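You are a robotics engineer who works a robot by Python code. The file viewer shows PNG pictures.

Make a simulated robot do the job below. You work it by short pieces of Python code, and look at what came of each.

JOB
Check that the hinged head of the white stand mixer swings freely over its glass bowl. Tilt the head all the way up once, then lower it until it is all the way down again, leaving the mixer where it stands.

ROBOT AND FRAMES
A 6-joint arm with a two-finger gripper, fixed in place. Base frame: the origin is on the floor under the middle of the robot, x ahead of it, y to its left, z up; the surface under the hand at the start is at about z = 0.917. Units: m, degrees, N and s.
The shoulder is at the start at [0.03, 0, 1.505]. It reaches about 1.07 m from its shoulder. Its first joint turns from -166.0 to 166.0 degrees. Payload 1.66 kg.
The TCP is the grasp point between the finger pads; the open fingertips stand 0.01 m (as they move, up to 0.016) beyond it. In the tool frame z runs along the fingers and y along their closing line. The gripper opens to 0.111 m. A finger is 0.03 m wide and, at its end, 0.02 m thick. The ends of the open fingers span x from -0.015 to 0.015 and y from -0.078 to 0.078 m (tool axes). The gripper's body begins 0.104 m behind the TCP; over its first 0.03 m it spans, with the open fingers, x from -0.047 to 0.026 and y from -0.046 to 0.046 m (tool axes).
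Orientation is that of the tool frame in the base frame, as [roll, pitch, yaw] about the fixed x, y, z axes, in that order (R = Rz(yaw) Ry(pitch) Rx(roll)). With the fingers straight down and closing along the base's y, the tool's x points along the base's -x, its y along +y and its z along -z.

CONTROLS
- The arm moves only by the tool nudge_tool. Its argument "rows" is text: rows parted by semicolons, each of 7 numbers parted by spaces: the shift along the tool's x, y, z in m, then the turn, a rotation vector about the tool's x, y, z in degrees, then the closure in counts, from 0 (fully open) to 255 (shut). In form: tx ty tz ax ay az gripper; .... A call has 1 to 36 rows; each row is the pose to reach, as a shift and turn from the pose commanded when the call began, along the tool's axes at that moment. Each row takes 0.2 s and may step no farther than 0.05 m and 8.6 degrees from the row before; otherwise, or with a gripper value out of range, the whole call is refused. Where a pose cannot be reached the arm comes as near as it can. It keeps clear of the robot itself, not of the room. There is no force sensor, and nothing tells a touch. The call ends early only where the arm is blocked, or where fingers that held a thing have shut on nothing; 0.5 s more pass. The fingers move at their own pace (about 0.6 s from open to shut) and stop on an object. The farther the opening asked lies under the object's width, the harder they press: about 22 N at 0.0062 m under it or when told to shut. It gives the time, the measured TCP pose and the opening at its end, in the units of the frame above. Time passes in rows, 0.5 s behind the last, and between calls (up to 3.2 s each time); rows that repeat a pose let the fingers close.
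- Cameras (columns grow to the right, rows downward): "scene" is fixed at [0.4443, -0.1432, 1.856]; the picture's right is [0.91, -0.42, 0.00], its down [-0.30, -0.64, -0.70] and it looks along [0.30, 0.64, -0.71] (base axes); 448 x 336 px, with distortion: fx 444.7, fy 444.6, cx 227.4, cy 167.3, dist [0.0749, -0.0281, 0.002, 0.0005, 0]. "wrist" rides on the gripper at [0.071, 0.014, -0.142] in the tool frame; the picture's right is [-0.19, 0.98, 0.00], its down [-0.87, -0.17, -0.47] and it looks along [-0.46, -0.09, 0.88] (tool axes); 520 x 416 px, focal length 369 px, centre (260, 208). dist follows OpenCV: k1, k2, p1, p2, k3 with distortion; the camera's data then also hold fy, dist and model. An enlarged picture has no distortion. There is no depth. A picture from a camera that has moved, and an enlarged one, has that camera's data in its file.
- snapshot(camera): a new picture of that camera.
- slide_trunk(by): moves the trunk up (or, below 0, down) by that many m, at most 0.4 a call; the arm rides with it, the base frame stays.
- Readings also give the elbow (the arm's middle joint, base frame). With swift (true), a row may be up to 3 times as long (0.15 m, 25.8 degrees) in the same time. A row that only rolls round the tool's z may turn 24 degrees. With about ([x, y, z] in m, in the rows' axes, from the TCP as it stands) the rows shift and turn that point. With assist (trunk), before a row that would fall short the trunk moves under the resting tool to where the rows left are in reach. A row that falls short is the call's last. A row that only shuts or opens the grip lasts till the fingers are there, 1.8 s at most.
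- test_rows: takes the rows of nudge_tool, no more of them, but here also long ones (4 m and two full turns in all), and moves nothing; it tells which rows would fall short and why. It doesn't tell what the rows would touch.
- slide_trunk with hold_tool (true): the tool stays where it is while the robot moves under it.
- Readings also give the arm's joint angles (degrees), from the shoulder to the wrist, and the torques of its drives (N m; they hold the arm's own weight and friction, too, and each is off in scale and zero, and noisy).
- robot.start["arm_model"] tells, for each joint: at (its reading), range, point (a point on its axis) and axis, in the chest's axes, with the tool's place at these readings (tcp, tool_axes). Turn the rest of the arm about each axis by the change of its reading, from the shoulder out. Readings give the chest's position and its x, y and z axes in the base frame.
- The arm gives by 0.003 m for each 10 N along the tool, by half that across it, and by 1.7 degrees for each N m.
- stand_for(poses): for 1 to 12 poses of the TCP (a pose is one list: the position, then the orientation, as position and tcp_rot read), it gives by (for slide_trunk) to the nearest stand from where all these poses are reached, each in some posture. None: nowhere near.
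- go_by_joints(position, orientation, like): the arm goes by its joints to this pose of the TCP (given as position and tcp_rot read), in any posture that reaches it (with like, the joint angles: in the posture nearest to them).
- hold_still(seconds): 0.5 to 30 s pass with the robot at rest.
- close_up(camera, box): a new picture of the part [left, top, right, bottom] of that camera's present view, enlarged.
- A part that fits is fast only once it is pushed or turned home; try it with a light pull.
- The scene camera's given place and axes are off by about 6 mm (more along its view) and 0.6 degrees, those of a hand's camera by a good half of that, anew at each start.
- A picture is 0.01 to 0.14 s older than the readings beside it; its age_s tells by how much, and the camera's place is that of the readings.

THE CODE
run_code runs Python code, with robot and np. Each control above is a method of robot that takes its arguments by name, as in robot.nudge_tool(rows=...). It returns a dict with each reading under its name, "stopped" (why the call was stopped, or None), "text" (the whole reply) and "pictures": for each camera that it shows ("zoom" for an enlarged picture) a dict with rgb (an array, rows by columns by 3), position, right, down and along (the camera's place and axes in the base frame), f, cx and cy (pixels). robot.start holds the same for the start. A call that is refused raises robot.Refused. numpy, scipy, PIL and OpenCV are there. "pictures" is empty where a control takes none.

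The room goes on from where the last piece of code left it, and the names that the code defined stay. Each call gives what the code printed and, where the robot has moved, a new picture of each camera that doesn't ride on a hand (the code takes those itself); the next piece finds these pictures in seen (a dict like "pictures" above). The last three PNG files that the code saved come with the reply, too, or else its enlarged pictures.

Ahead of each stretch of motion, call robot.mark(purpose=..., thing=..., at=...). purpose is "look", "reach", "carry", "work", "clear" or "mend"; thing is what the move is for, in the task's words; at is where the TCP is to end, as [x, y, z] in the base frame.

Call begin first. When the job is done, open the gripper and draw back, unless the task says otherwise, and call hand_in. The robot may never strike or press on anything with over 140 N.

Request:
begin()

```text
The code runs in /workdir/runs/start0.
t: 0.0
position: [0.4276, 0.2782, 1.445]
tcp_rot: [179.9, 0.1, 180.0]
opening: 0.111
joint angles: [-35.0, 13.4, 0.0, 120.2, 0.0, 89.9, 35.0]
joint torques: [1.61, -16.79, -0.23, -12.29, -0.21, -0.06, 0.07]
elbow: [0.1006, 0.0483, 1.8713]
trunk travel left (down, up): [-0.503, 0.087]
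chest position: [-0.0005, -0.0001, 1.505]
chest axes: [[1.0, 0.0004, 0.0], [-0.0004, 1.0, 0.0], [0.0, 0.0, 1.0]]
at 0 s; pictures: scene
```

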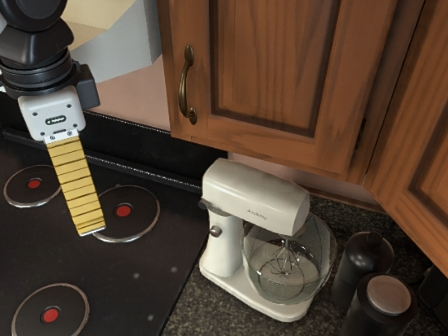

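```python
print(robot.start.keys())
for k,v in robot.start.items():
    if k!='pictures': print(k, v)
for k,v in robot.start['pictures'].items():
    print(k,{a:b for a,b in v.items() if a!='rgb'})
from PIL import Image
r=robot.close_up(camera='scene',box=[180,140,360,336])
print({a:b for a,b in r['pictures']['zoom'].items() if a!='rgb'}, r['pictures']['zoom']['rgb'].shape)
z0=r['pictures']['zoom']
Image.fromarray(z0['rgb']).save('z0.png')
r=robot.snapshot(camera='wrist')
w0=r['pictures']['wrist']
print({a:b for a,b in w0.items() if a!='rgb'})
Image.fromarray(w0['rgb']).save('w0.png')
```

```text
dict_keys(['stopped', 'text', 't', 'position', 'tcp_rot', 'opening', 'joint angles', 'joint torques', 'elbow', 'trunk travel left (down, up)', 'chest position', 'chest axes', 'pictures', 'arm_model'])
stopped None
text t: 0.0
position: [0.4276, 0.2782, 1.445]
tcp_rot: [179.9, 0.1, 180.0]
opening: 0.111
joint angles: [-35.0, 13.4, 0.0, 120.2, 0.0, 89.9, 35.0]
joint torques: [1.61, -16.79, -0.23, -12.29, -0.21, -0.06, 0.07]
elbow: [0.1006, 0.0483, 1.8713]
trunk travel left (down, up): [-0.503, 0.087]
chest position: [-0.0005, -0.0001, 1.505]
chest axes: [[1.0, 0.0004, 0.0], [-0.0004, 1.0, 0.0], [0.0, 0.0, 1.0]]
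t 0.0
position [0.4276, 0.2782, 1.445]
tcp_rot [179.9, 0.1, 180.0]
opening 0.111
joint angles [-35.0, 13.4, 0.0, 120.2, 0.0, 89.9, 35.0]
joint torques [1.61, -16.79, -0.23, -12.29, -0.21, -0.06, 0.07]
elbow [0.1006, 0.0483, 1.8713]
trunk travel left (down, up) [-0.503, 0.087]
chest position [-0.0005, -0.0001, 1.505]
chest axes [[1.0, 0.0004, 0.0], [-0.0004, 1.0, 0.0], [0.0, 0.0, 1.0]]
arm_model {'at': [-35.04, 13.39, 0.0, 120.18, -0.01, 89.95, 35.02], 'range': [[-164.0, 164.0], [-52.0, 84.0], [0.0, 0.0], [28.0, 167.0], [-164.0, 164.0], [-115.0, 115.0], [-172.0, 172.0]], 'point': [[0.03, 0.0, -0.1675], [0.03, 0.0, 0.0], [0.0513, 0.0149, 0.1093], [0.101, 0.0498, 0.3642], [0.3456, 0.2213, 0.1905], [0.4275, 0.2787, 0.1905], [0.4276, 0.2787, 0.1255]], 'axis': [[0.0, 0.0, -1.0], [0.0, 0.0, 0.0], [0.0, 0.0, 0.0], [0.0, 0.0, 0.0], [0.8188, 0.5741, 0.0], [-0.5741, 0.8188, -0.0002], [0.0009, 0.0004, -1.0]], 'slides': [False, False, False, False, False, False, False], 'tcp': [0.4277, 0.2788, -0.0594], 'tool_axes': [[-1.0, -0.0003, -0.0009], [-0.0003, 1.0, 0.0004], [0.0009, 0.0004, -1.0]]}
scene {'position': array([ 0.4443, -0.1432,  1.856 ]), 'right': array([ 0.9076, -0.4198,  0.    ]), 'down': array([-0.2983, -0.6449, -0.7037]), 'along': array([ 0.2954,  0.6386, -0.7105]), 'f': 444.7, 'cx': 227.4, 'cy': 167.3, 'fy': 444.6, 'dist': array([ 0.0749, -0.0281,  0.002 ,  0.0005,  0.    ]), 'model': 'radial', 'age_s': 0.034}
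wrist {'position': array([0.3577, 0.2924, 1.5891]), 'right': array([0.1895, 0.9818, 0.0019]), 'down': array([ 0.8652, -0.168 ,  0.4725]), 'along': array([ 0.4643, -0.0878, -0.8813]), 'f': 369.3, 'cx': 260.0, 'cy': 208.0, 'age_s': 0.049}
{'position': array([ 0.4443, -0.1432,  1.856 ]), 'right': array([ 0.9076, -0.4198,  0.    ]), 'down': array([-0.2983, -0.6449, -0.7037]), 'along': array([ 0.2954,  0.6386, -0.7105]), 'f': 763.5, 'cx': 151.5, 'cy': 46.7, 'age_s': 0.034} (333, 448, 3)
{'position': array([0.3577, 0.2924, 1.5891]), 'right': array([0.1895, 0.9818, 0.0019]), 'down': array([ 0.8652, -0.168 ,  0.4725]), 'along': array([ 0.4643, -0.0878, -0.8813]), 'f': 369.3, 'cx': 260.0, 'cy': 208.0, 'age_s': 0.049}
at 0 s; pictures: z0.png, w0.png
```

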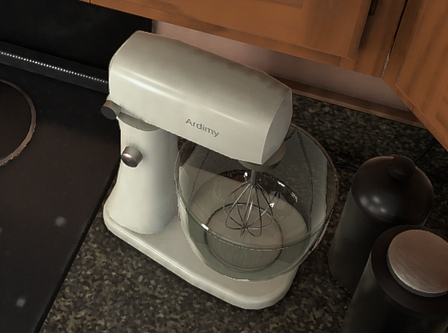

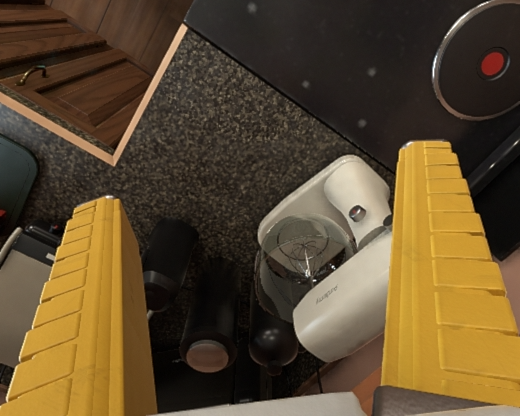

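```python
import cv2
def zoom(cam,box,name=None,s=2):
    r=robot.close_up(camera=cam,box=box)
    z=r['pictures']['zoom']
    if name:
        im=Image.fromarray(z['rgb']); im=im.resize((im.width*s,im.height*s),Image.LANCZOS); im.save(name)
    print({a:b for a,b in z.items() if a in('f','cx','cy')}, z['rgb'].shape)
    return z
zs1=zoom('scene',[190,145,320,243],'a.png')
zs2=zoom('scene',[190,215,345,331],'b.png')
zw1=zoom('wrist',[220,145,470,375],'c.png')
```

```text
{'f': 1513.8, 'cx': 130.5, 'cy': 75.9} (333, 448, 3)
{'f': 1292.2, 'cx': 108.3, 'cy': -137.5} (333, 448, 3)
{'f': 668.0, 'cx': 106.3, 'cy': 113.9} (416, 520, 3)
at 0 s; pictures: a.png, b.png, c.png
```

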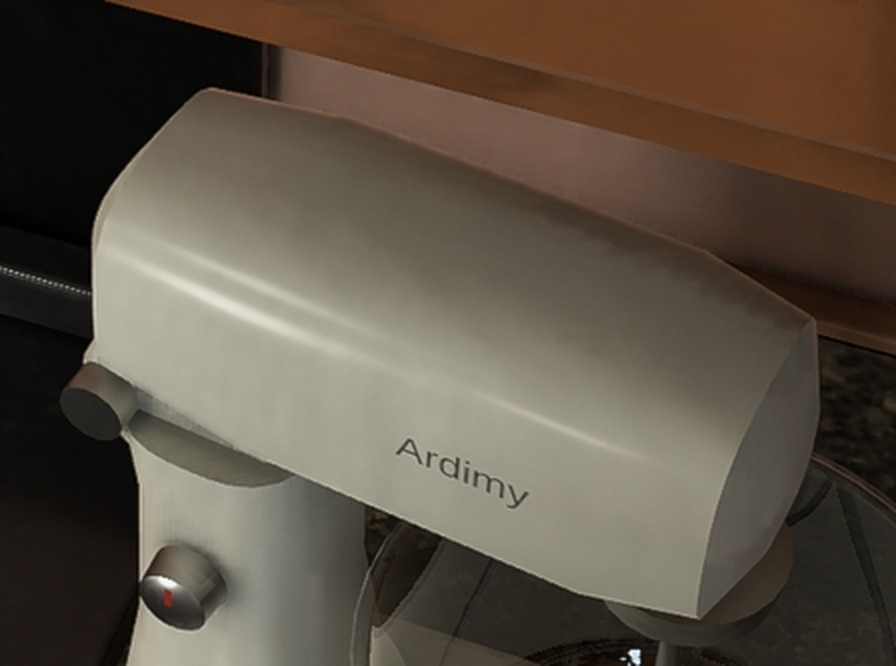

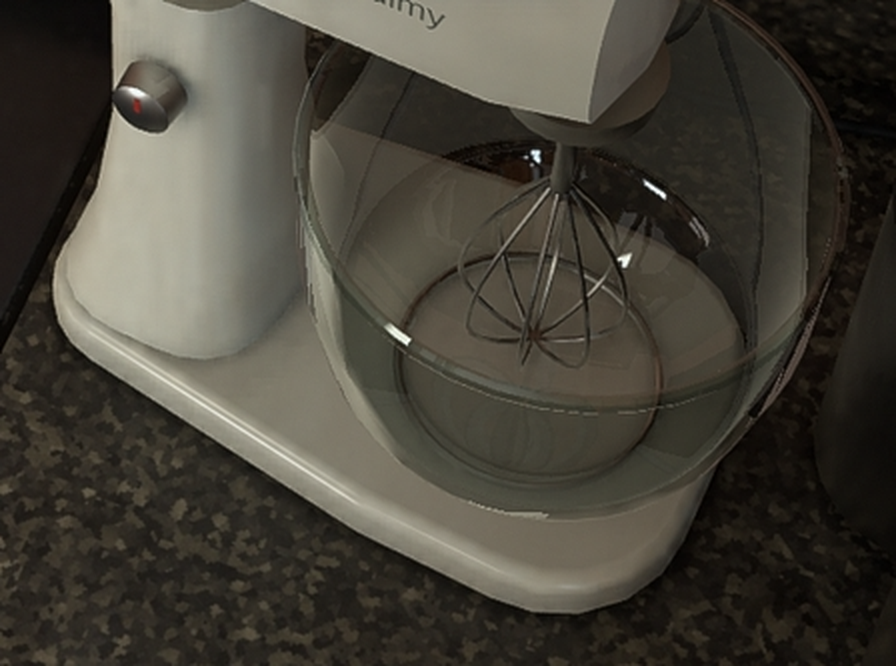

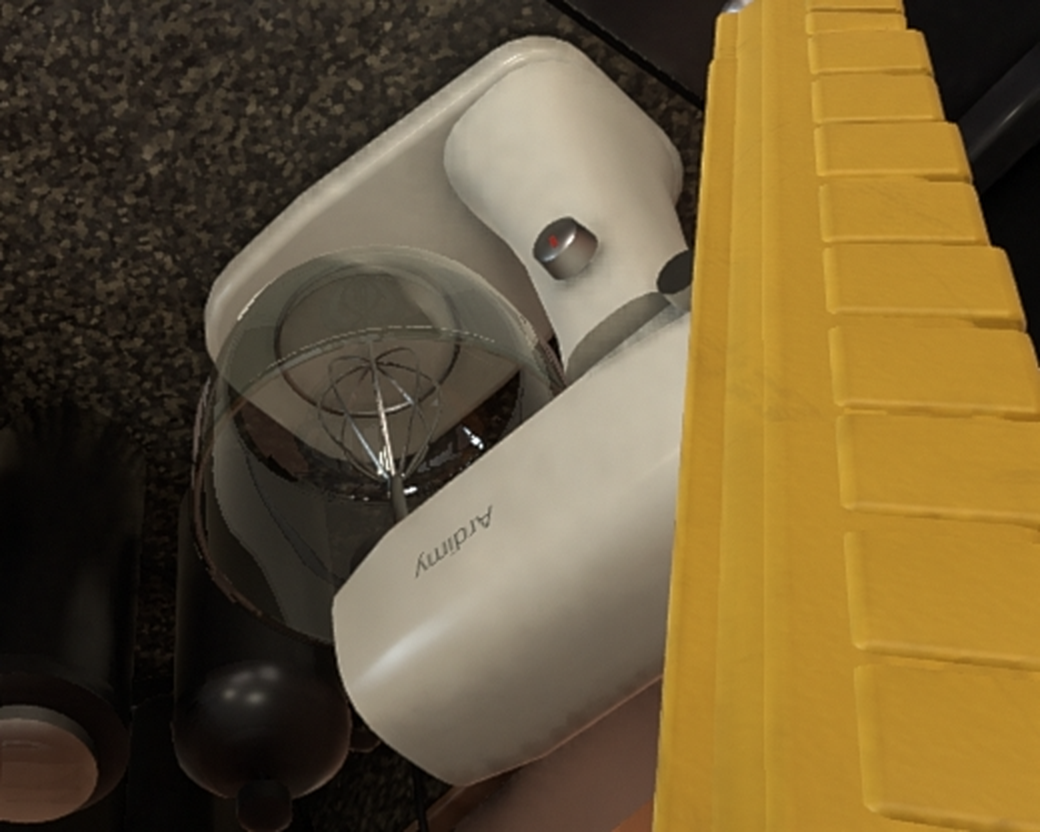

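```python
def ray(c,u,v,s=1):
    u=(u+0.5)/s-0.5; v=(v+0.5)/s-0.5
    if 'dist' in c:
        K=np.array([[c['f'],0,c['cx']],[0,c['fy'],c['cy']],[0,0,1]])
        x,y=cv2.undistortPoints(np.array([[[u,v]]],float),K,np.array(c['dist']))[0,0]
    else:
        x=(u-c['cx'])/c['f']; y=(v-c['cy'])/c['f']
    d=np.array(c['along'])+x*np.array(c['right'])+y*np.array(c['down'])
    return np.array(c['position'],float), d/np.linalg.norm(d)
def tri(*rays):
    A=np.zeros((3,3));b=np.zeros(3)
    for p,d in rays:
        M=np.eye(3)-np.outer(d,d);A+=M;b+=M@p
    X=np.linalg.solve(A,b)
    return X,[float(np.linalg.norm(np.cross(X-p,d))) for p,d in rays]
def onz(r,z):
    p,d=r; return p+d*(z-p[2])/d[2]
def proj(c,X,s=1):
    X=np.atleast_2d(X)-np.array(c['position'])
    x=X@c['right']/(X@c['along']); y=X@c['down']/(X@c['along'])
    if 'dist' in c:
        k1,k2,p1,p2,k3=c['dist']; r2=x*x+y*y; g=1+k1*r2+k2*r2*r2
        x,y=x*g+2*p1*x*y+p2*(r2+2*x*x), y*g+p1*(r2+2*y*y)+2*p2*x*y
    return (np.c_[c['f']*x+c['cx'],c.get('fy',c['f'])*y+c['cy']]+0.5)*s-0.5
np.set_printoptions(precision=4,suppress=True)
for n,a,b in [('dial',(168,598),(553,241)),('hinge',(90,413),(676,272)),('A',(397,455),(492,506)),('y',(528,495),(417,575)),('ytail',(508,505),(418,556)),('front near bottom',(698,617),(334,598)),('front far top',(812,320),(465,785))]:
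    print(n,*tri(ray(zs1,*a,2),ray(zw1,*b,2)))
print('whisk',*tri(ray(zs2,535,337,2),ray(zw1,372,360,2)))
for p in [(60,335),(300,495),(520,608),(600,605),(670,560),(715,470)]:
    print(onz(ray(zs2,*p,2),0.92))
print()
for p in [(500,42),(215,285),(570,42),(680,155)]:
    print(onz(ray(zw1,*p,2),0.93))
im=Image.fromarray(robot.start['pictures']['scene']['rgb']).resize((1344,1008),Image.LANCZOS); im.save('s.png')
im=Image.fromarray(w0['rgb']).resize((1300,1040),Image.LANCZOS); im.save('w.png')
```

```text
dial [0.6564 0.3842 1.0853] [0.0006390494510288193, 0.0006390494510286964]
hinge [0.6471 0.4204 1.1402] [0.0002213560543382236, 0.0002213560543383856]
A [0.7078 0.334  1.1866] [0.001237891818939764, 0.0012378918189398993]
y [0.7319 0.3016 1.1925] [0.0009434317291783899, 0.000943431729178404]
ytail [0.7268 0.3034 1.1881] [0.0005957594015470521, 0.0005957594015471021]
front near bottom [0.7694 0.2658 1.159 ] [0.0012254473748650751, 0.0012254473748654015]
front far top [0.8236 0.3066 1.2175] [0.0011891512565614562, 0.0011891512565616019]
whisk [0.789  0.3015 0.9591] [0.0006207768722364142, 0.0006207768722364267]
[0.6257 0.4036 0.92  ]
[0.6841 0.2974 0.92  ]
[0.7395 0.2202 0.92  ]
[0.7678 0.2085 0.92  ]
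[0.8018 0.2129 0.92  ]
[0.8382 0.238  0.92  ]

[0.6253 0.3944 0.93  ]
[0.7413 0.2208 0.93  ]
[0.6322 0.4302 0.93  ]
[0.7089 0.4847 0.93  ]
at 0 s; pictures: s.png, w.png
```

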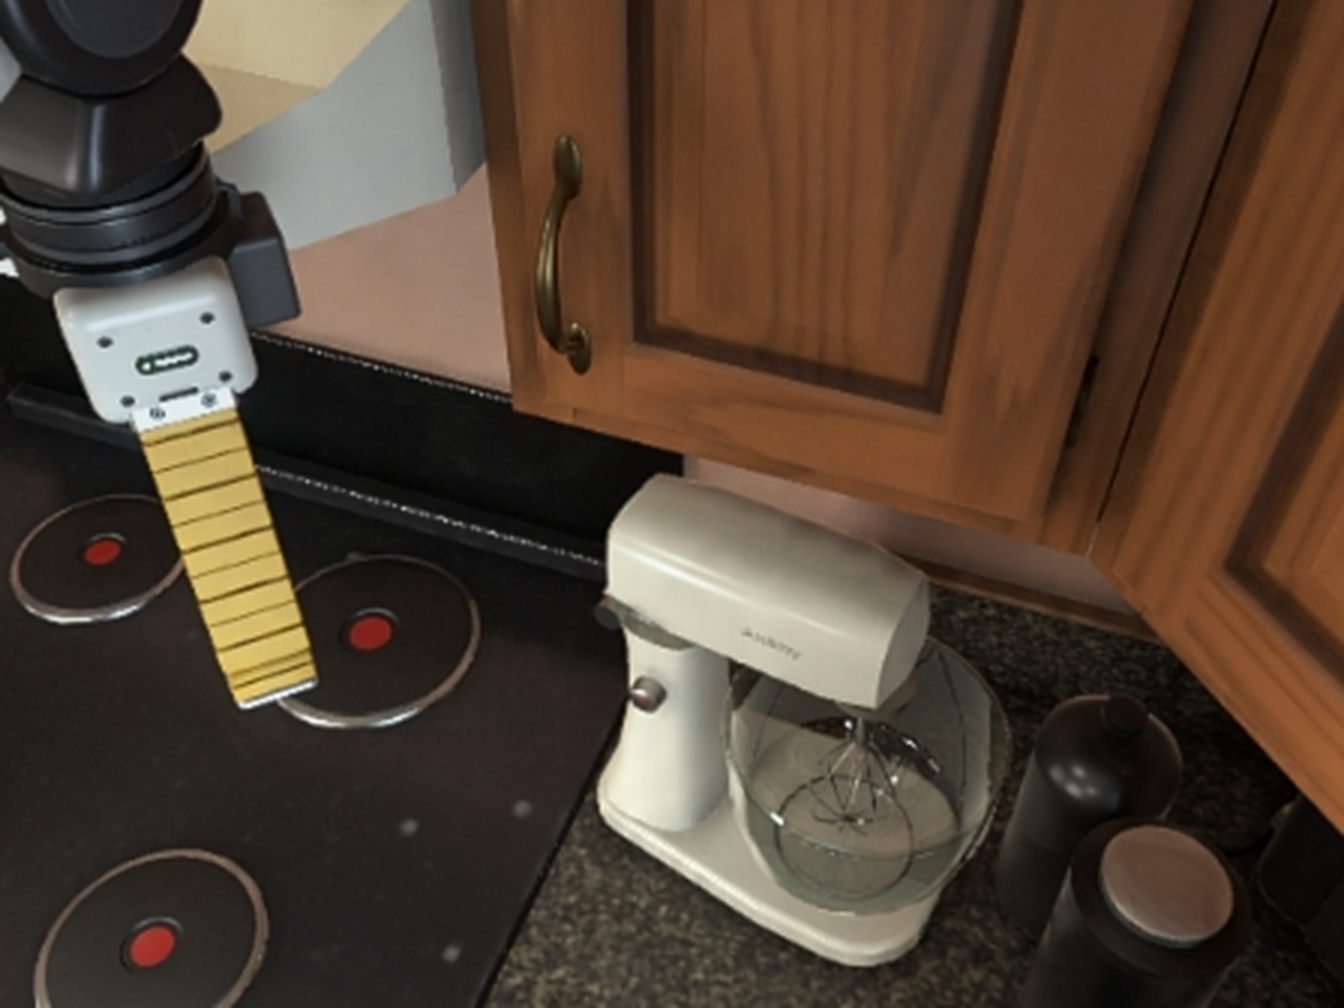

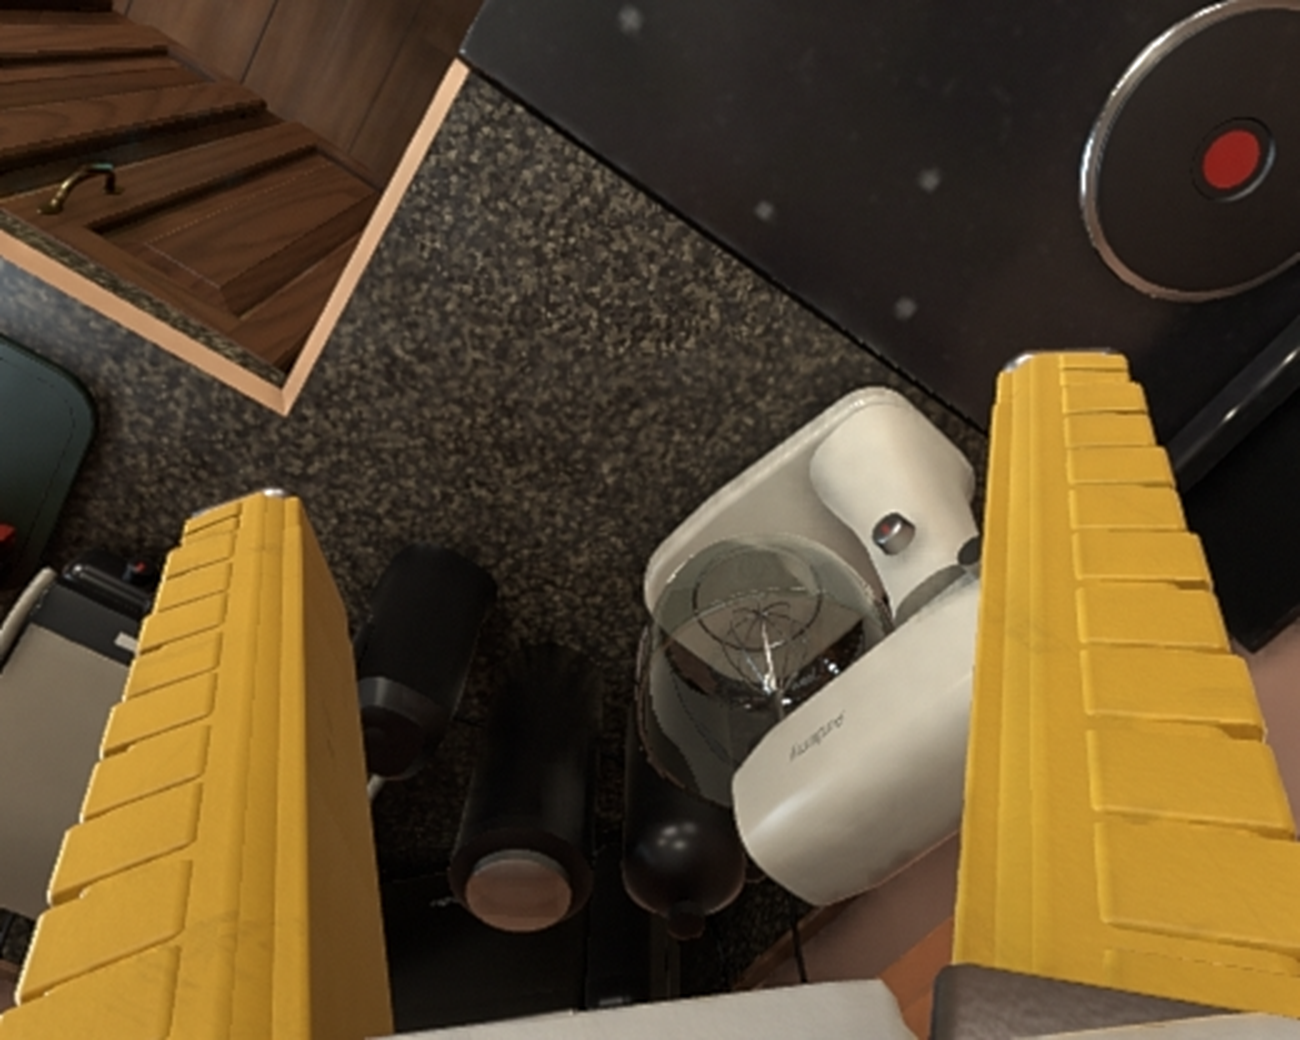

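```python
sc=robot.start['pictures']['scene']
P=[onz(ray(w0,*p,2.5),0.917) for p in [(468,67),(985,437),(287,413),(0,250)]]
print(P)
for a,b in [(0,1),(0,2),(2,3)]:
    d=P[b]-P[a];print(np.degrees(np.arctan2(d[1],d[0])))
P=[onz(ray(sc,*p,3),0.917) for p in [(483,1005),(615,720)]]
d=P[1]-P[0];print(P,np.degrees(np.arctan2(d[1],d[0])))
for z in [1.33,1.36,1.39,1.42,1.45]:
    print(z,[onz(ray(sc,*p,3),z)[:2] for p in [(513,408),(1088,553),(1340,815)]],[onz(ray(w0,*p,2.5),z)[:2] for p in [(880,978),(955,915)]])
zw2=zoom('wrist',[280,320,400,416],'a.png')
zs3=zoom('scene',[300,200,448,336],'b.png')
zw3=zoom('wrist',[120,200,320,390],'c.png')
```

```text
[array([0.3586, 0.172 , 0.917 ]), array([0.6884, 0.4983, 0.917 ]), array([ 0.5647, -0.0339,  0.917 ]), array([ 0.4084, -0.1884,  0.917 ])]
44.696312006410786
-44.97553626995949
-135.3375160874589
[array([0.4926, 0.3025, 0.917 ]), array([0.6728, 0.4891, 0.917 ])] 46.006822075312996
1.33 [array([0.6043, 0.4445]), array([0.8426, 0.2054]), array([0.8456, 0.031 ])] [array([0.7342, 0.3216]), array([0.6997, 0.355 ])]
1.36 [array([0.5952, 0.411 ]), array([0.8198, 0.1855]), array([0.8227, 0.0211])] [array([0.6906, 0.3182]), array([0.6601, 0.3477])]
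1.39 [array([0.5861, 0.3775]), array([0.7971, 0.1656]), array([0.7998, 0.0111])] [array([0.647 , 0.3148]), array([0.6205, 0.3405])]
1.42 [array([0.577, 0.344]), array([0.7744, 0.1458]), array([0.777 , 0.0012])] [array([0.6034, 0.3114]), array([0.5809, 0.3332])]
1.45 [array([0.5678, 0.3104]), array([0.7517, 0.1259]), array([ 0.7541, -0.0087])] [array([0.5598, 0.3081]), array([0.5413, 0.326 ])]
{'f': 1600.5, 'cx': -86.7, 'cy': -485.3} (416, 520, 3)
{'f': 1101.0, 'cx': -113.1, 'cy': -79.2} (333, 448, 3)
{'f': 808.7, 'cx': 347.6, 'cy': 17.5} (416, 520, 3)
at 0 s; pictures: a.png, b.png, c.png
```

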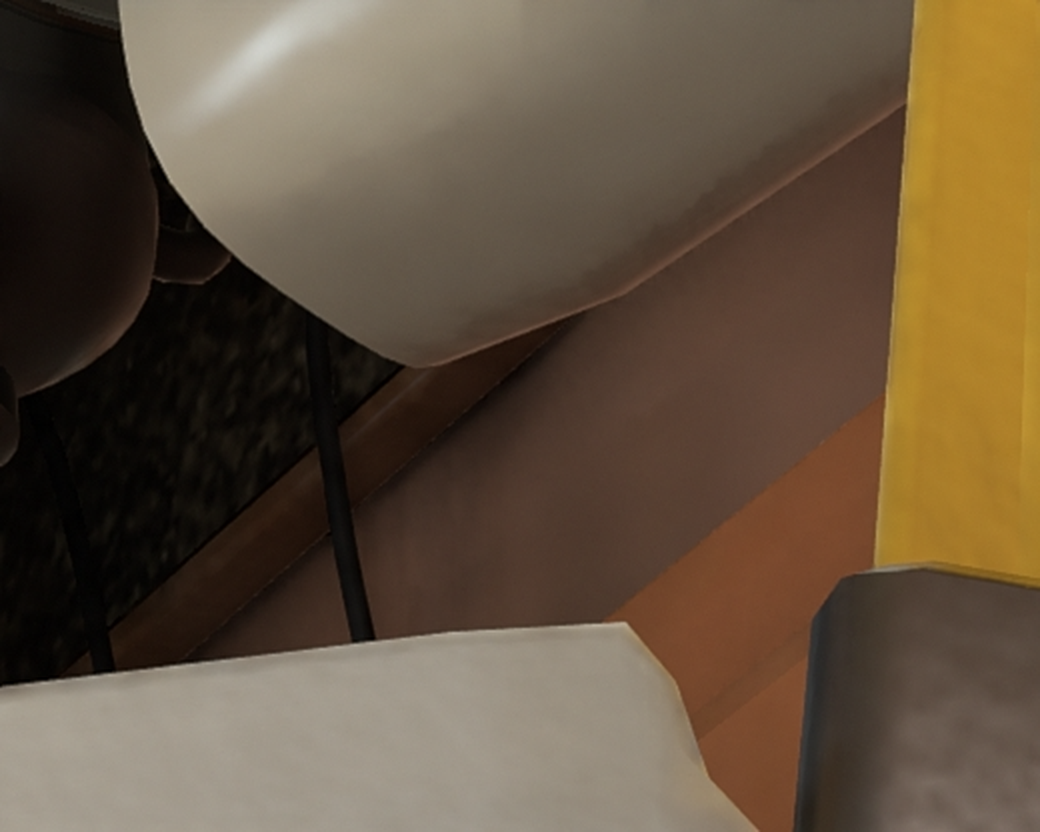

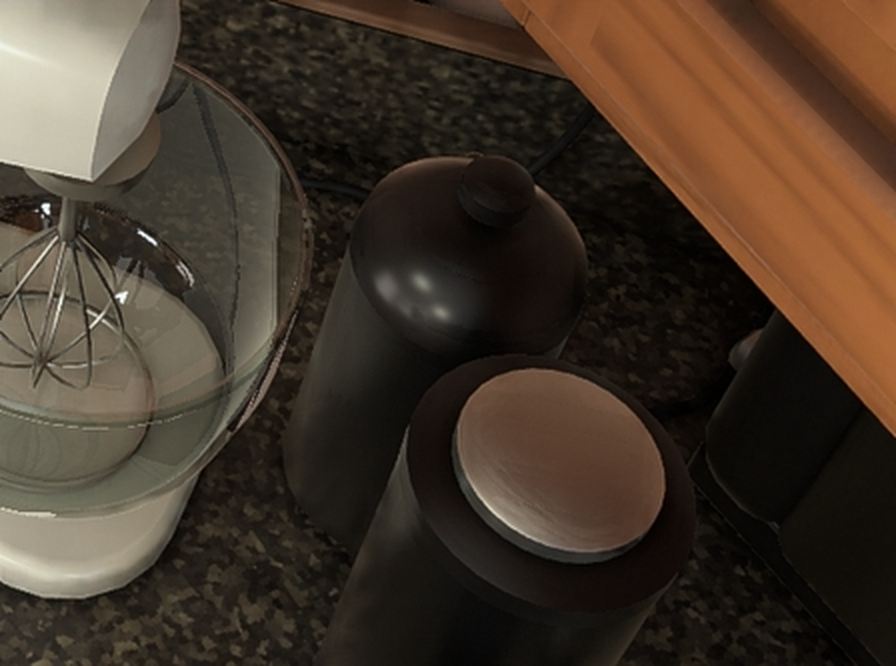

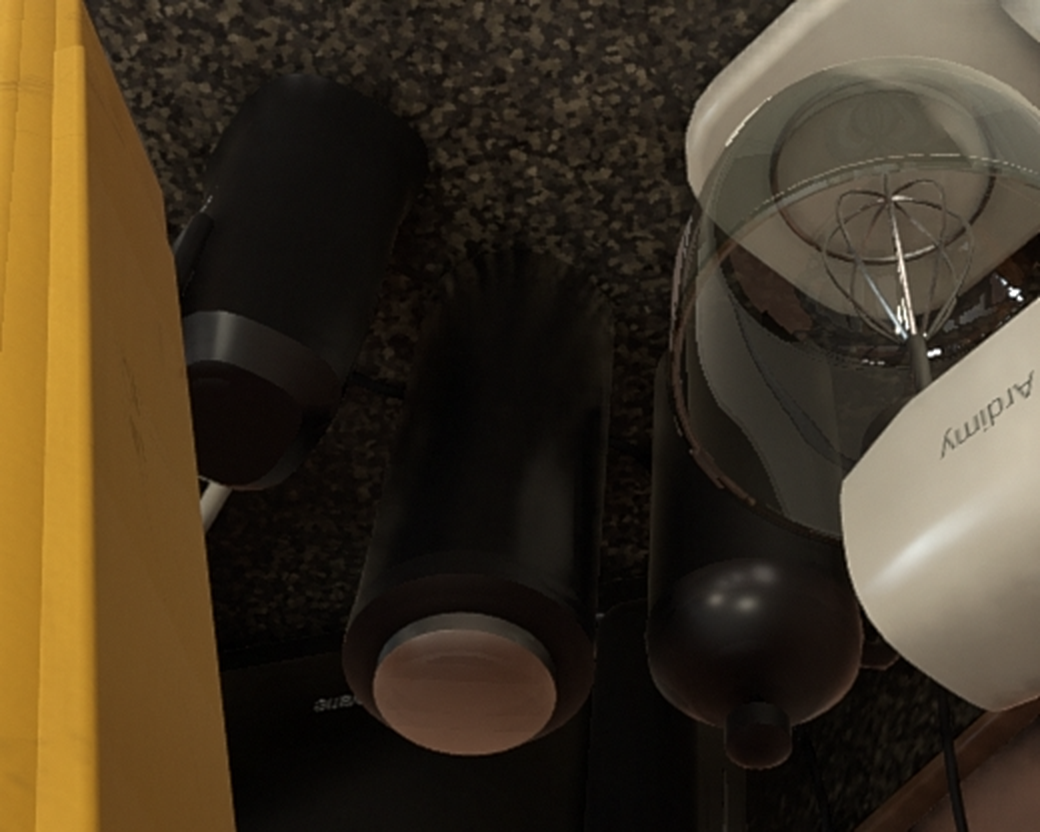

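```python
from scipy.spatial.transform import Rotation as Rot
wt=dict(position=np.array([0.071,0.014,-0.142]),f=369.3,cx=260,cy=208)
R0=Rot.from_euler('xyz',robot.start['tcp_rot'],degrees=True).as_matrix()
for k in ('right','down','along'): wt[k]=R0.T@w0[k]
print(wt, R0.T@(w0['position']-robot.start['position']))
def onx(r,x):
    p,d=r; return p+d*(x-p[0])/d[0]
for p in [(1000,372),(1025,355),(1058,355),(1122,355),(975,680),(955,960),(1105,990),(1075,600),(1200,540),(1290,800),(300,497),(270,492),(240,505),(186,517),(300,700),(295,1035),(190,1035),(20,990),(345,600),(392,1035)]:
    print(p,onx(ray(wt,*p,2.5),0.015),onx(ray(wt,*p,2.5),-0.015))
print('b1',*tri(ray(zs3,497,183,2),ray(zw3,759,742,2)))
print('b2',*tri(ray(zs3,561,460,2),ray(zw3,465,692,2)))
zf=zoom('wrist',[0,180,260,416],'a.png')
zf2=zoom('scene',[0,40,170,250],'b.png')
zf3=zoom('wrist',[260,120,520,416],'c.png')
```

```text
{'position': array([ 0.071,  0.014, -0.142]), 'f': 369.3, 'cx': 260, 'cy': 208, 'right': array([-0.1895,  0.9818,  0.0001]), 'down': array([-0.866 , -0.1672, -0.4713]), 'along': array([-0.4628, -0.0893,  0.882 ])} [ 0.0696  0.0145 -0.1442]
(1000, 372) [ 0.015   0.0578 -0.0062] [-0.015   0.0813  0.0666]
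(1025, 355) [ 0.015   0.0634 -0.0011] [-0.015   0.0898  0.0744]
(1058, 355) [ 0.015   0.0675 -0.0035] [-0.015   0.0962  0.0707]
(1122, 355) [ 0.015   0.0752 -0.008 ] [-0.015   0.108   0.0638]
(975, 680) [ 0.015   0.0327 -0.0759] [-0.015   0.0427 -0.0405]
(955, 960) [ 0.015   0.0232 -0.1027] [-0.015   0.0282 -0.0816]
(1105, 990) [ 0.015   0.0314 -0.1059] [-0.015   0.0407 -0.0865]
(1075, 600) [ 0.015   0.0452 -0.0665] [-0.015   0.0619 -0.026 ]
(1200, 540) [ 0.015   0.0603 -0.0597] [-0.015   0.0852 -0.0156]
(1290, 800) [ 0.015   0.0493 -0.0936] [-0.015   0.0682 -0.0677]
(300, 497) [ 0.015  -0.0556 -0.0061] [-0.015  -0.0929  0.0667]
(270, 492) [ 0.015  -0.0626 -0.0016] [-0.015  -0.1036  0.0736]
(240, 505) [ 0.015  -0.0666 -0.005 ] [-0.015  -0.1097  0.0684]
(186, 517) [ 0.015  -0.0757 -0.006 ] [-0.015  -0.1238  0.0669]
(300, 700) [ 0.015  -0.0356 -0.0628] [-0.015  -0.0621 -0.0204]
(295, 1035) [ 0.015  -0.022  -0.1022] [-0.015  -0.0413 -0.0809]
(190, 1035) [ 0.015  -0.0303 -0.1012] [-0.015  -0.054  -0.0794]
(20, 990) [ 0.015  -0.0472 -0.0955] [-0.015  -0.08   -0.0706]
(345, 600) [ 0.015  -0.0366 -0.0427] [-0.015  -0.0637  0.0106]
(392, 1035) [ 0.015  -0.0147 -0.1031] [-0.015  -0.0301 -0.0823]
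b1 [0.9256 0.2097 1.1368] [0.0011362988842617112, 0.0011362988842614746]
b2 [0.8676 0.0999 1.1414] [0.001439998097793397, 0.0014399980977933549]
{'f': 651.0, 'cx': 458.3, 'cy': 49.4} (416, 520, 3)
{'f': 708.2, 'cx': 360.8, 'cy': 201.6} (333, 448, 3)
{'f': 519.1, 'cx': 154.6, 'cy': 123.7} (416, 520, 3)
at 0 s; pictures: a.png, b.png, c.png
```

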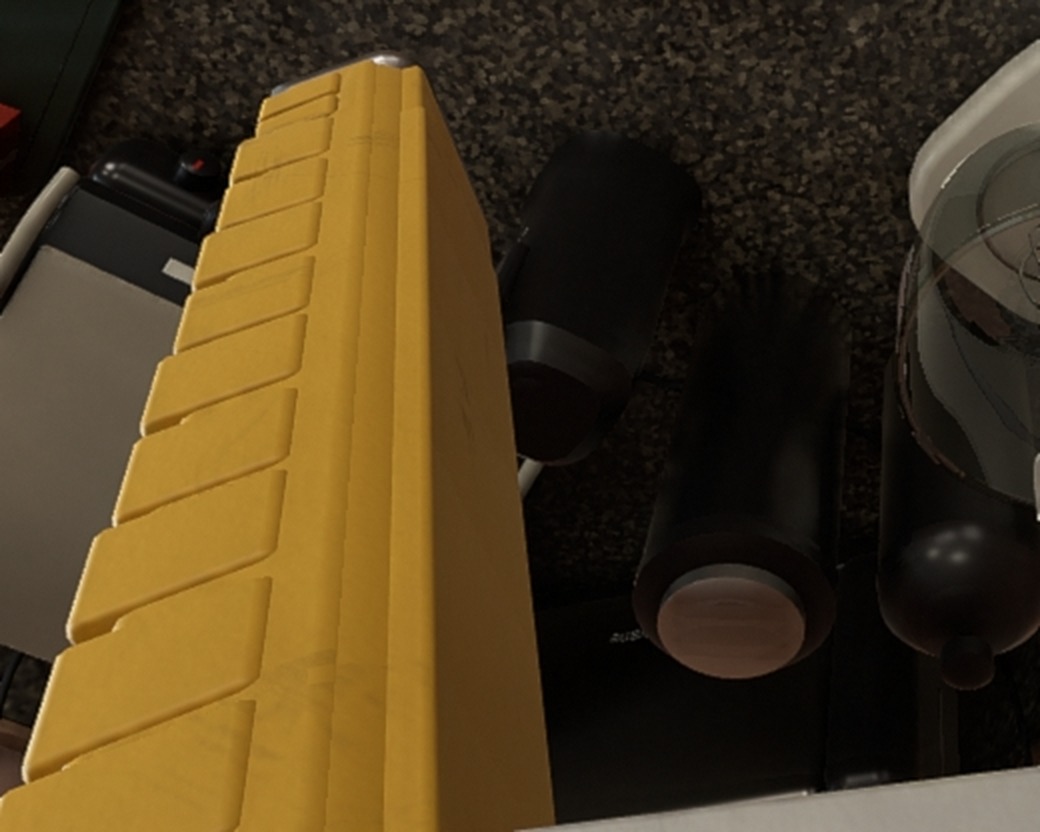

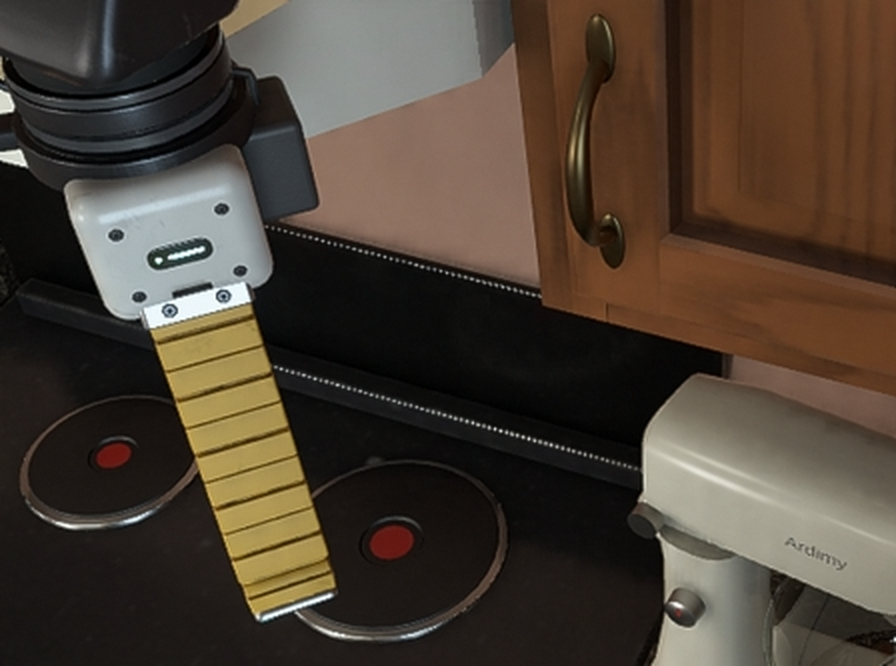

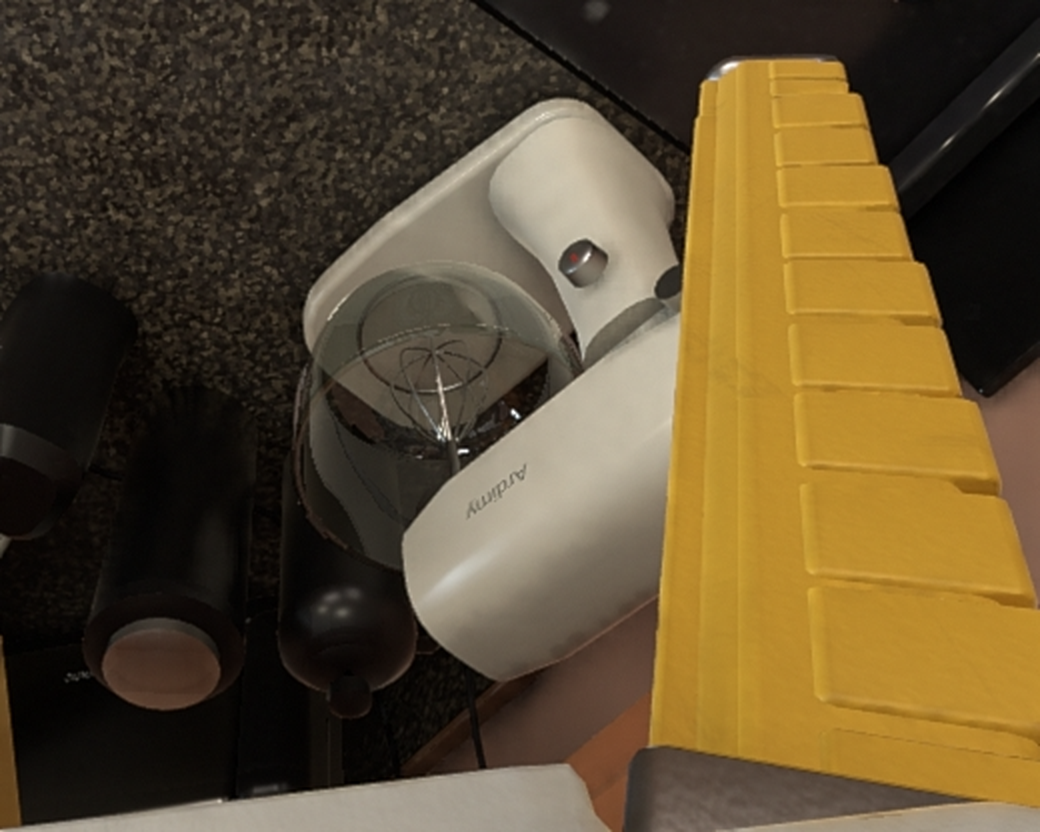

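```python
from scipy.optimize import least_squares
rs=[ray(zs2,*p,2) for p in [(335,45),(308,95),(297,160),(315,240),(360,305),(400,338),(480,385),(570,403),(660,398),(740,368),(800,315),(835,250),(843,180),(825,120),(785,60),(740,15)]]
rw=[ray(zw1,*p,2) for p in [(555,385),(510,352),(450,333),(390,329),(320,342),(260,380),(215,440),(200,510),(212,570),(260,615),(325,642)]]
def f(x):
    return [np.linalg.norm(onz(r,x[2])[:2]-x[:2])-x[3] for r in rs+rw]
s=least_squares(f,[0.79,0.3,1.1,0.1]);print(s.x,np.array(f(s.x)))
a=np.radians(34); W=np.array([np.cos(a),np.sin(a),0]); U=np.array([np.sin(a),-np.cos(a),0]); Z=np.array([0,0,1.])
def uwz(X): return np.array([X@U,X@W,X[2]])
def onw(r,w):
    p,d=r; return p+d*(w-p@W)/(d@W)
print(uwz(s.x[:3]))
for p in [(135,390),(290,472),(580,592),(698,617),(95,345),(95,240)]:
    print(p,uwz(onw(ray(zs1,*p,2),0.777)))
for p in [(205,90),(350,122),(700,248),(812,320)]:
    print(p,uwz(onw(ray(zs1,*p,2),0.854)))
for p in [(607,605),(793,560),(365,505),(675,650)]:
    print(p,uwz(onw(ray(zs1,*p,2),0.82)))
Rg=np.c_[-U,Z,W]; print(np.linalg.det(Rg))
eul=lambda R:Rot.from_matrix(R).as_euler('xyz',degrees=True)
print(eul(Rg))
H=0.013*U+0.82*W+1.14*Z
G=0.135*U+0.80*W+1.19*Z
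poses=[list(G-0.12*W)+list(eul(Rg))]
for t in (0,30,60,75):
    Q=Rot.from_rotvec(-W*np.radians(t)).as_matrix()
    poses.append(list(H+Q@(G-H))+list(eul(Q@Rg)))
print(np.array(poses))
print(robot.stand_for(poses=[[float(x) for x in p] for p in poses])['text'])
def rows_for(ps,p0,R0,grip):
    out=[]
    for i,(p,R) in enumerate(ps):
        t=R0.T@(p-p0); rv=Rot.from_matrix(R0.T@R).as_rotvec(degrees=True)
        g=grip[i] if hasattr(grip,'__len__') else grip
        out.append(' '.join('%.5f'%x for x in t)+' '+' '.join('%.3f'%x for x in rv)+' %d'%g)
    return '; '.join(out)
p0=np.array(robot.start['position'])
print(robot.test_rows(rows=rows_for([(G-0.12*W,Rg)],p0,R0,0))['text'])
```

```text
[0.7895 0.2998 1.0798 0.0979] [ 0.0002  0.0002  0.0005  0.0009  0.0007 -0.0001  0.0014  0.0008  0.0009
  0.0007 -0.0001 -0.      0.0005 -0.0003 -0.0012 -0.     -0.001  -0.0003
 -0.0003  0.0003  0.0013 -0.0013 -0.0036 -0.0032  0.0014  0.0009  0.0009]
[0.1929 0.8222 1.0798]
(135, 390) [0.0267 0.777  1.1534]
(290, 472) [0.0814 0.777  1.1492]
(580, 592) [0.1772 0.777  1.1569]
(698, 617) [0.2126 0.777  1.1702]
(95, 345) [0.0127 0.777  1.1658]
(95, 240) [0.015  0.777  1.2134]
(205, 90) [0.0045 0.854  1.205 ]
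(350, 122) [0.0559 0.854  1.2174]
(700, 248) [0.1705 0.854  1.2258]
(812, 320) [0.2064 0.854  1.2159]
(607, 605) [0.1698 0.82   1.0953]
(793, 560) [0.224  0.82   1.1552]
(365, 505) [0.0842 0.82   1.0883]
(675, 650) [0.1936 0.82   1.089 ]
0.9999999999999999
[ 90.   0. 124.]
[[  0.6392   0.2683   1.19    90.       0.     124.    ]
 [  0.7387   0.3354   1.19    90.       0.     124.    ]
 [  0.7156   0.3697   1.2443  90.      30.     124.    ]
 [  0.6804   0.4219   1.2707  90.      60.     124.    ]
 [  0.6611   0.4504   1.2708  90.      75.     124.    ]]
by: -0.3
would fall short: row 1 (row 1: joint 3 at its end (1 is at the shoulder); short by 0.15 m and 47.0 degrees; the last pose is in reach with the trunk moved by -0.3 m; with assist the robot looks for a place from which the rows are in reach)
at 0 s; pictures: scene
```

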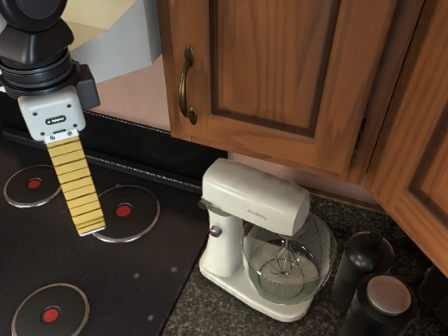

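```python
rad=np.radians
def RV(ax,deg): return Rot.from_rotvec(np.array(ax,float)*rad(deg)).as_matrix()
L1,L2,L3,L4=0.3744,0.3456,0.1,0.25
Rb=np.array([[0,0,1],[0,1,0],[-1,0,0.]])
def fk(q,zc):
    A=RV(Z,-q[0]); r=L1*np.sin(rad(q[1]))+L2*np.sin(rad(q[3]))+L3; h=L1*np.cos(rad(q[1]))+L2*np.cos(rad(q[3]))
    wc=np.array([0.03,0,zc])+A@[r,0,h]
    R=A@RV([1,0,0],q[4])@RV([0,1,0],q[5])@RV([1,0,0],q[6])@Rb
    return wc+L4*R[:,2],R
def ik(p,R,zc):
    v=p-L4*R[:,2]-[0.03,0,zc]; q0=-np.degrees(np.arctan2(v[1],v[0])); r=np.hypot(v[0],v[1])-L3; c=np.hypot(r,v[2]); an=np.arctan2(r,v[2])
    q1=np.degrees(an-np.arccos((L1**2+c*c-L2**2)/(2*L1*c))); q3=np.degrees(an+np.arccos((L2**2+c*c-L1**2)/(2*L2*c)))
    e=Rot.from_matrix(RV(Z,q0)@R@Rb.T).as_euler('XYX',degrees=True)
    return np.array([q0,q1,0,q3,*e])
q0=np.array(robot.start['arm_model']['at']); print(fk(q0,1.505), ik(p0,R0,1.505))
tl=12
Rg=RV(U,tl)@np.c_[-U,Z,W]; print(Rg[:,2])
G=0.135*U+0.81*W+1.188*Z
S=0.135*U+0.70*W+1.175*Z
zc=1.505-0.34
print(ik(S,Rg,zc))
for t in (0,15,30,45,60,75):
    Q=RV(-W,t); print(t,ik(H+Q@(G-H),Q@Rg,zc))
qs=ik(S,Rg,zc)
tips=np.array([[x,y,0.012] for x in(-.015,.015) for y in(-.078,.078)])
N=20
for i in range(1,N+1):
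    s=i/N; p,R=fk(q0+(qs-q0)*s,zc); T=p+tips@R.T
    print(i,uwz(p),'max w %.3f min z %.3f'%((T@W).max(),T[:,2].min()))
```

```text
(array([0.4277, 0.2788, 1.4455]), array([[-1.    , -0.0003,  0.0008],
       [-0.0003,  1.    ,  0.0004],
       [-0.0008,  0.0004, -1.    ]])) [-34.9677  13.3183   0.     120.2936   0.0246  89.8607  34.9676]
[0.8109 0.547  0.2079]
[-18.6471  39.9655   0.     162.1318 128.758   19.3969 -37.1348]
0 [-21.664   45.5433   0.     147.4138 134.8537  17.1447 -43.5522]
15 [-21.9807  41.3946   0.     143.5888 128.0785  19.0036 -51.8503]
30 [-23.1238  37.5094   0.     139.9212 122.1345  19.7862 -61.1365]
45 [-25.0328  34.1447   0.     136.6733 116.2833  19.3906 -70.6116]
60 [-27.5966  31.526    0.     134.0922 109.8459  17.831  -79.5074]
75 [-30.6501  29.8319   0.     132.3855 101.7974  15.26   -86.7059]
1 [-0.0131  0.5277  1.0946] max w 0.582 min z 1.073
2 [-0.033   0.5451  1.0878] max w 0.596 min z 1.056
3 [-0.0512  0.5626  1.085 ] max w 0.611 min z 1.044
4 [-0.0669  0.58    1.0858] max w 0.626 min z 1.037
5 [-0.0797  0.5972  1.0899] max w 0.639 min z 1.033
6 [-0.0891  0.614   1.0969] max w 0.652 min z 1.034
7 [-0.0947  0.6301  1.1062] max w 0.665 min z 1.038
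8 [-0.0964  0.6453  1.1173] max w 0.676 min z 1.044
9 [-0.0939  0.6595  1.1295] max w 0.686 min z 1.053
10 [-0.0873  0.6723  1.1422] max w 0.695 min z 1.064
11 [-0.0766  0.6836  1.1546] max w 0.703 min z 1.075
12 [-0.0621  0.6932  1.1663] max w 0.716 min z 1.086
13 [-0.044   0.701   1.1766] max w 0.727 min z 1.097
14 [-0.0229  0.7068  1.185 ] max w 0.735 min z 1.106
15 [0.0007 0.7106 1.1909] max w 0.740 min z 1.113
16 [0.0263 0.7123 1.1941] max w 0.743 min z 1.117
17 [0.0532 0.712  1.1942] max w 0.743 min z 1.118
18 [0.0808 0.7098 1.1911] max w 0.740 min z 1.116
19 [0.1083 0.7057 1.1847] max w 0.735 min z 1.110
20 [0.135 0.7   1.175] max w 0.728 min z 1.101
at 0 s; pictures: none, as the robot has not moved
```

```python
from scipy.spatial.transform import Slerp
S=0.135*U+0.685*W+1.18*Z
dz=-0.34; zc=1.505+dz
def line(pa,Ra,pb,Rb_,N,ease=True):
    sl=Slerp([0,1],Rot.from_matrix([Ra,Rb_])); out=[]
    for i in range(1,N+1):
        s=i/N
        if ease: s=0.5*s+0.5*(s*s*(3-2*s))
        out.append((pa+(pb-pa)*s,sl(min(s,1)).as_matrix()))
    return out
for p,R in line(p0+[0,0,dz],R0,S,Rg,20):
    T=p+tips@R.T
    print(uwz(p),'max w %.3f min z %.3f'%((T@W).max(),T[:,2].min()),ik(p,R,zc).round(0))
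print(np.degrees(Rot.from_matrix(R0.T@Rg).magnitude()))
```

```text
[0.0121 0.5151 1.1071] max w 0.573 min z 1.091 [-34.  12.   0. 120.   1.  87.  35.]
[0.0166 0.5213 1.1098] max w 0.581 min z 1.089 [-32.  11.   0. 120.   3.  84.  35.]
[0.0218 0.5285 1.1129] max w 0.589 min z 1.086 [-31.  10.   0. 121.   5.  80.  35.]
[0.0277 0.5367 1.1164] max w 0.599 min z 1.084 [-29.   8.   0. 121.   8.  76.  34.]
[0.0342 0.5456 1.1202] max w 0.608 min z 1.081 [-27.   7.   0. 122.  11.  72.  33.]
[0.0411 0.5552 1.1243] max w 0.618 min z 1.078 [-25.   6.   0. 123.  15.  67.  32.]
[0.0484 0.5653 1.1287] max w 0.627 min z 1.076 [-23.   6.   0. 125.  19.  63.  31.]
[0.056  0.5758 1.1332] max w 0.635 min z 1.074 [-21.   6.   0. 128.  24.  58.  29.]
[0.0638 0.5866 1.1378] max w 0.643 min z 1.073 [-19.   7.   0. 131.  30.  53.  27.]
[0.0717 0.5975 1.1425] max w 0.650 min z 1.073 [-18.   8.   0. 134.  36.  49.  25.]
[0.0796 0.6084 1.1472] max w 0.656 min z 1.073 [-16.  10.   0. 138.  42.  44.  23.]
[0.0874 0.6192 1.1518] max w 0.661 min z 1.075 [-15.  13.   0. 142.  49.  40.  20.]
[0.095  0.6297 1.1563] max w 0.665 min z 1.077 [-15.  16.   0. 146.  57.  36.  16.]
[0.1024 0.6399 1.1606] max w 0.669 min z 1.081 [-15.  20.   0. 150.  65.  32.  11.]
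[0.1093 0.6495 1.1648] max w 0.672 min z 1.085 [-15.  24.   0. 154.  74.  28.   6.]
[0.1158 0.6584 1.1686] max w 0.674 min z 1.089 [-16.  27.   0. 157.  84.  25.  -1.]
[0.1217 0.6666 1.1721] max w 0.683 min z 1.094 [-16.  31.   0. 159.  95.  23. -10.]
[0.1269 0.6738 1.1752] max w 0.695 min z 1.098 [-17.  34.   0. 161. 107.  21. -19.]
[0.1314 0.68   1.1779] max w 0.705 min z 1.102 [-18.  36.   0. 162. 118.  20. -28.]
[0.135 0.685 1.18 ] max w 0.713 min z 1.106 [-18.  38.   0. 163. 128.  20. -36.]
112.36167998193248
at 0 s; pictures: none, as the robot has not moved
```

```python
robot.mark(purpose='reach',thing='head of the white stand mixer',at=[float(x) for x in S])
r=robot.slide_trunk(by=dz); print(r['text'])
pc=np.array(r['position']); Rc=Rot.from_euler('xyz',r['tcp_rot'],degrees=True).as_matrix()
rows=rows_for(line(pc,Rc,S,Rg,18),pc,Rc,0)
t=robot.test_rows(rows=rows); print(t['text'])
if r['stopped'] is None and 'would fall short' not in t['text'] and abs(pc[2]-1.105)<0.01:
    r=robot.nudge_tool(rows=rows); print(r['text']); pc,Rc=S.copy(),Rg.copy()
    print(S,eul(Rg))
w1=robot.snapshot(camera='wrist')['pictures']['wrist']
def save(c,name,s=2):
    im=Image.fromarray(c['rgb']); im.resize((int(im.width*s),int(im.height*s)),Image.LANCZOS).save(name)
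save(w1,'w.png')
```

```text
t: 4.6
position: [0.4278, 0.279, 1.108]
tcp_rot: [179.9, 0.1, 180.0]
opening: 0.111
joint angles: [-35.0, 13.3, 0.0, 120.1, 0.0, 89.9, 35.0]
joint torques: [1.84, -16.69, -0.23, -11.96, -0.2, -0.1, 0.09]
elbow: [0.1018, 0.048, 1.531]
trunk travel left (down, up): [-0.163, 0.427]
chest position: [-0.0012, -0.0005, 1.1662]
chest axes: [[1.0, 0.0, 0.0001], [0.0, 1.0, 0.0], [-0.0001, 0.0, 1.0]]
every row is in reach
t: 8.7
position: [0.6436, 0.2708, 1.1779]
tcp_rot: [78.1, 0.1, 124.0]
opening: 0.111
joint angles: [-18.1, 38.8, 0.0, 163.6, 127.5, 19.8, -35.9]
joint torques: [1.57, -20.86, -0.33, -6.89, 0.29, 0.78, 0.09]
elbow: [0.2538, 0.0732, 1.4569]
joints allow a turn about the tool's z of: [210.0, -130.0]
trunk travel left (down, up): [-0.163, 0.427]
chest position: [-0.001, -0.0004, 1.1662]
chest axes: [[1.0, 0.0, -0.0001], [0.0, 1.0, -0.0001], [0.0001, 0.0001, 1.0]]
[0.6434 0.2711 1.18  ] [ 78.   0. 124.]
at 9 s; pictures: scene, w.png
```

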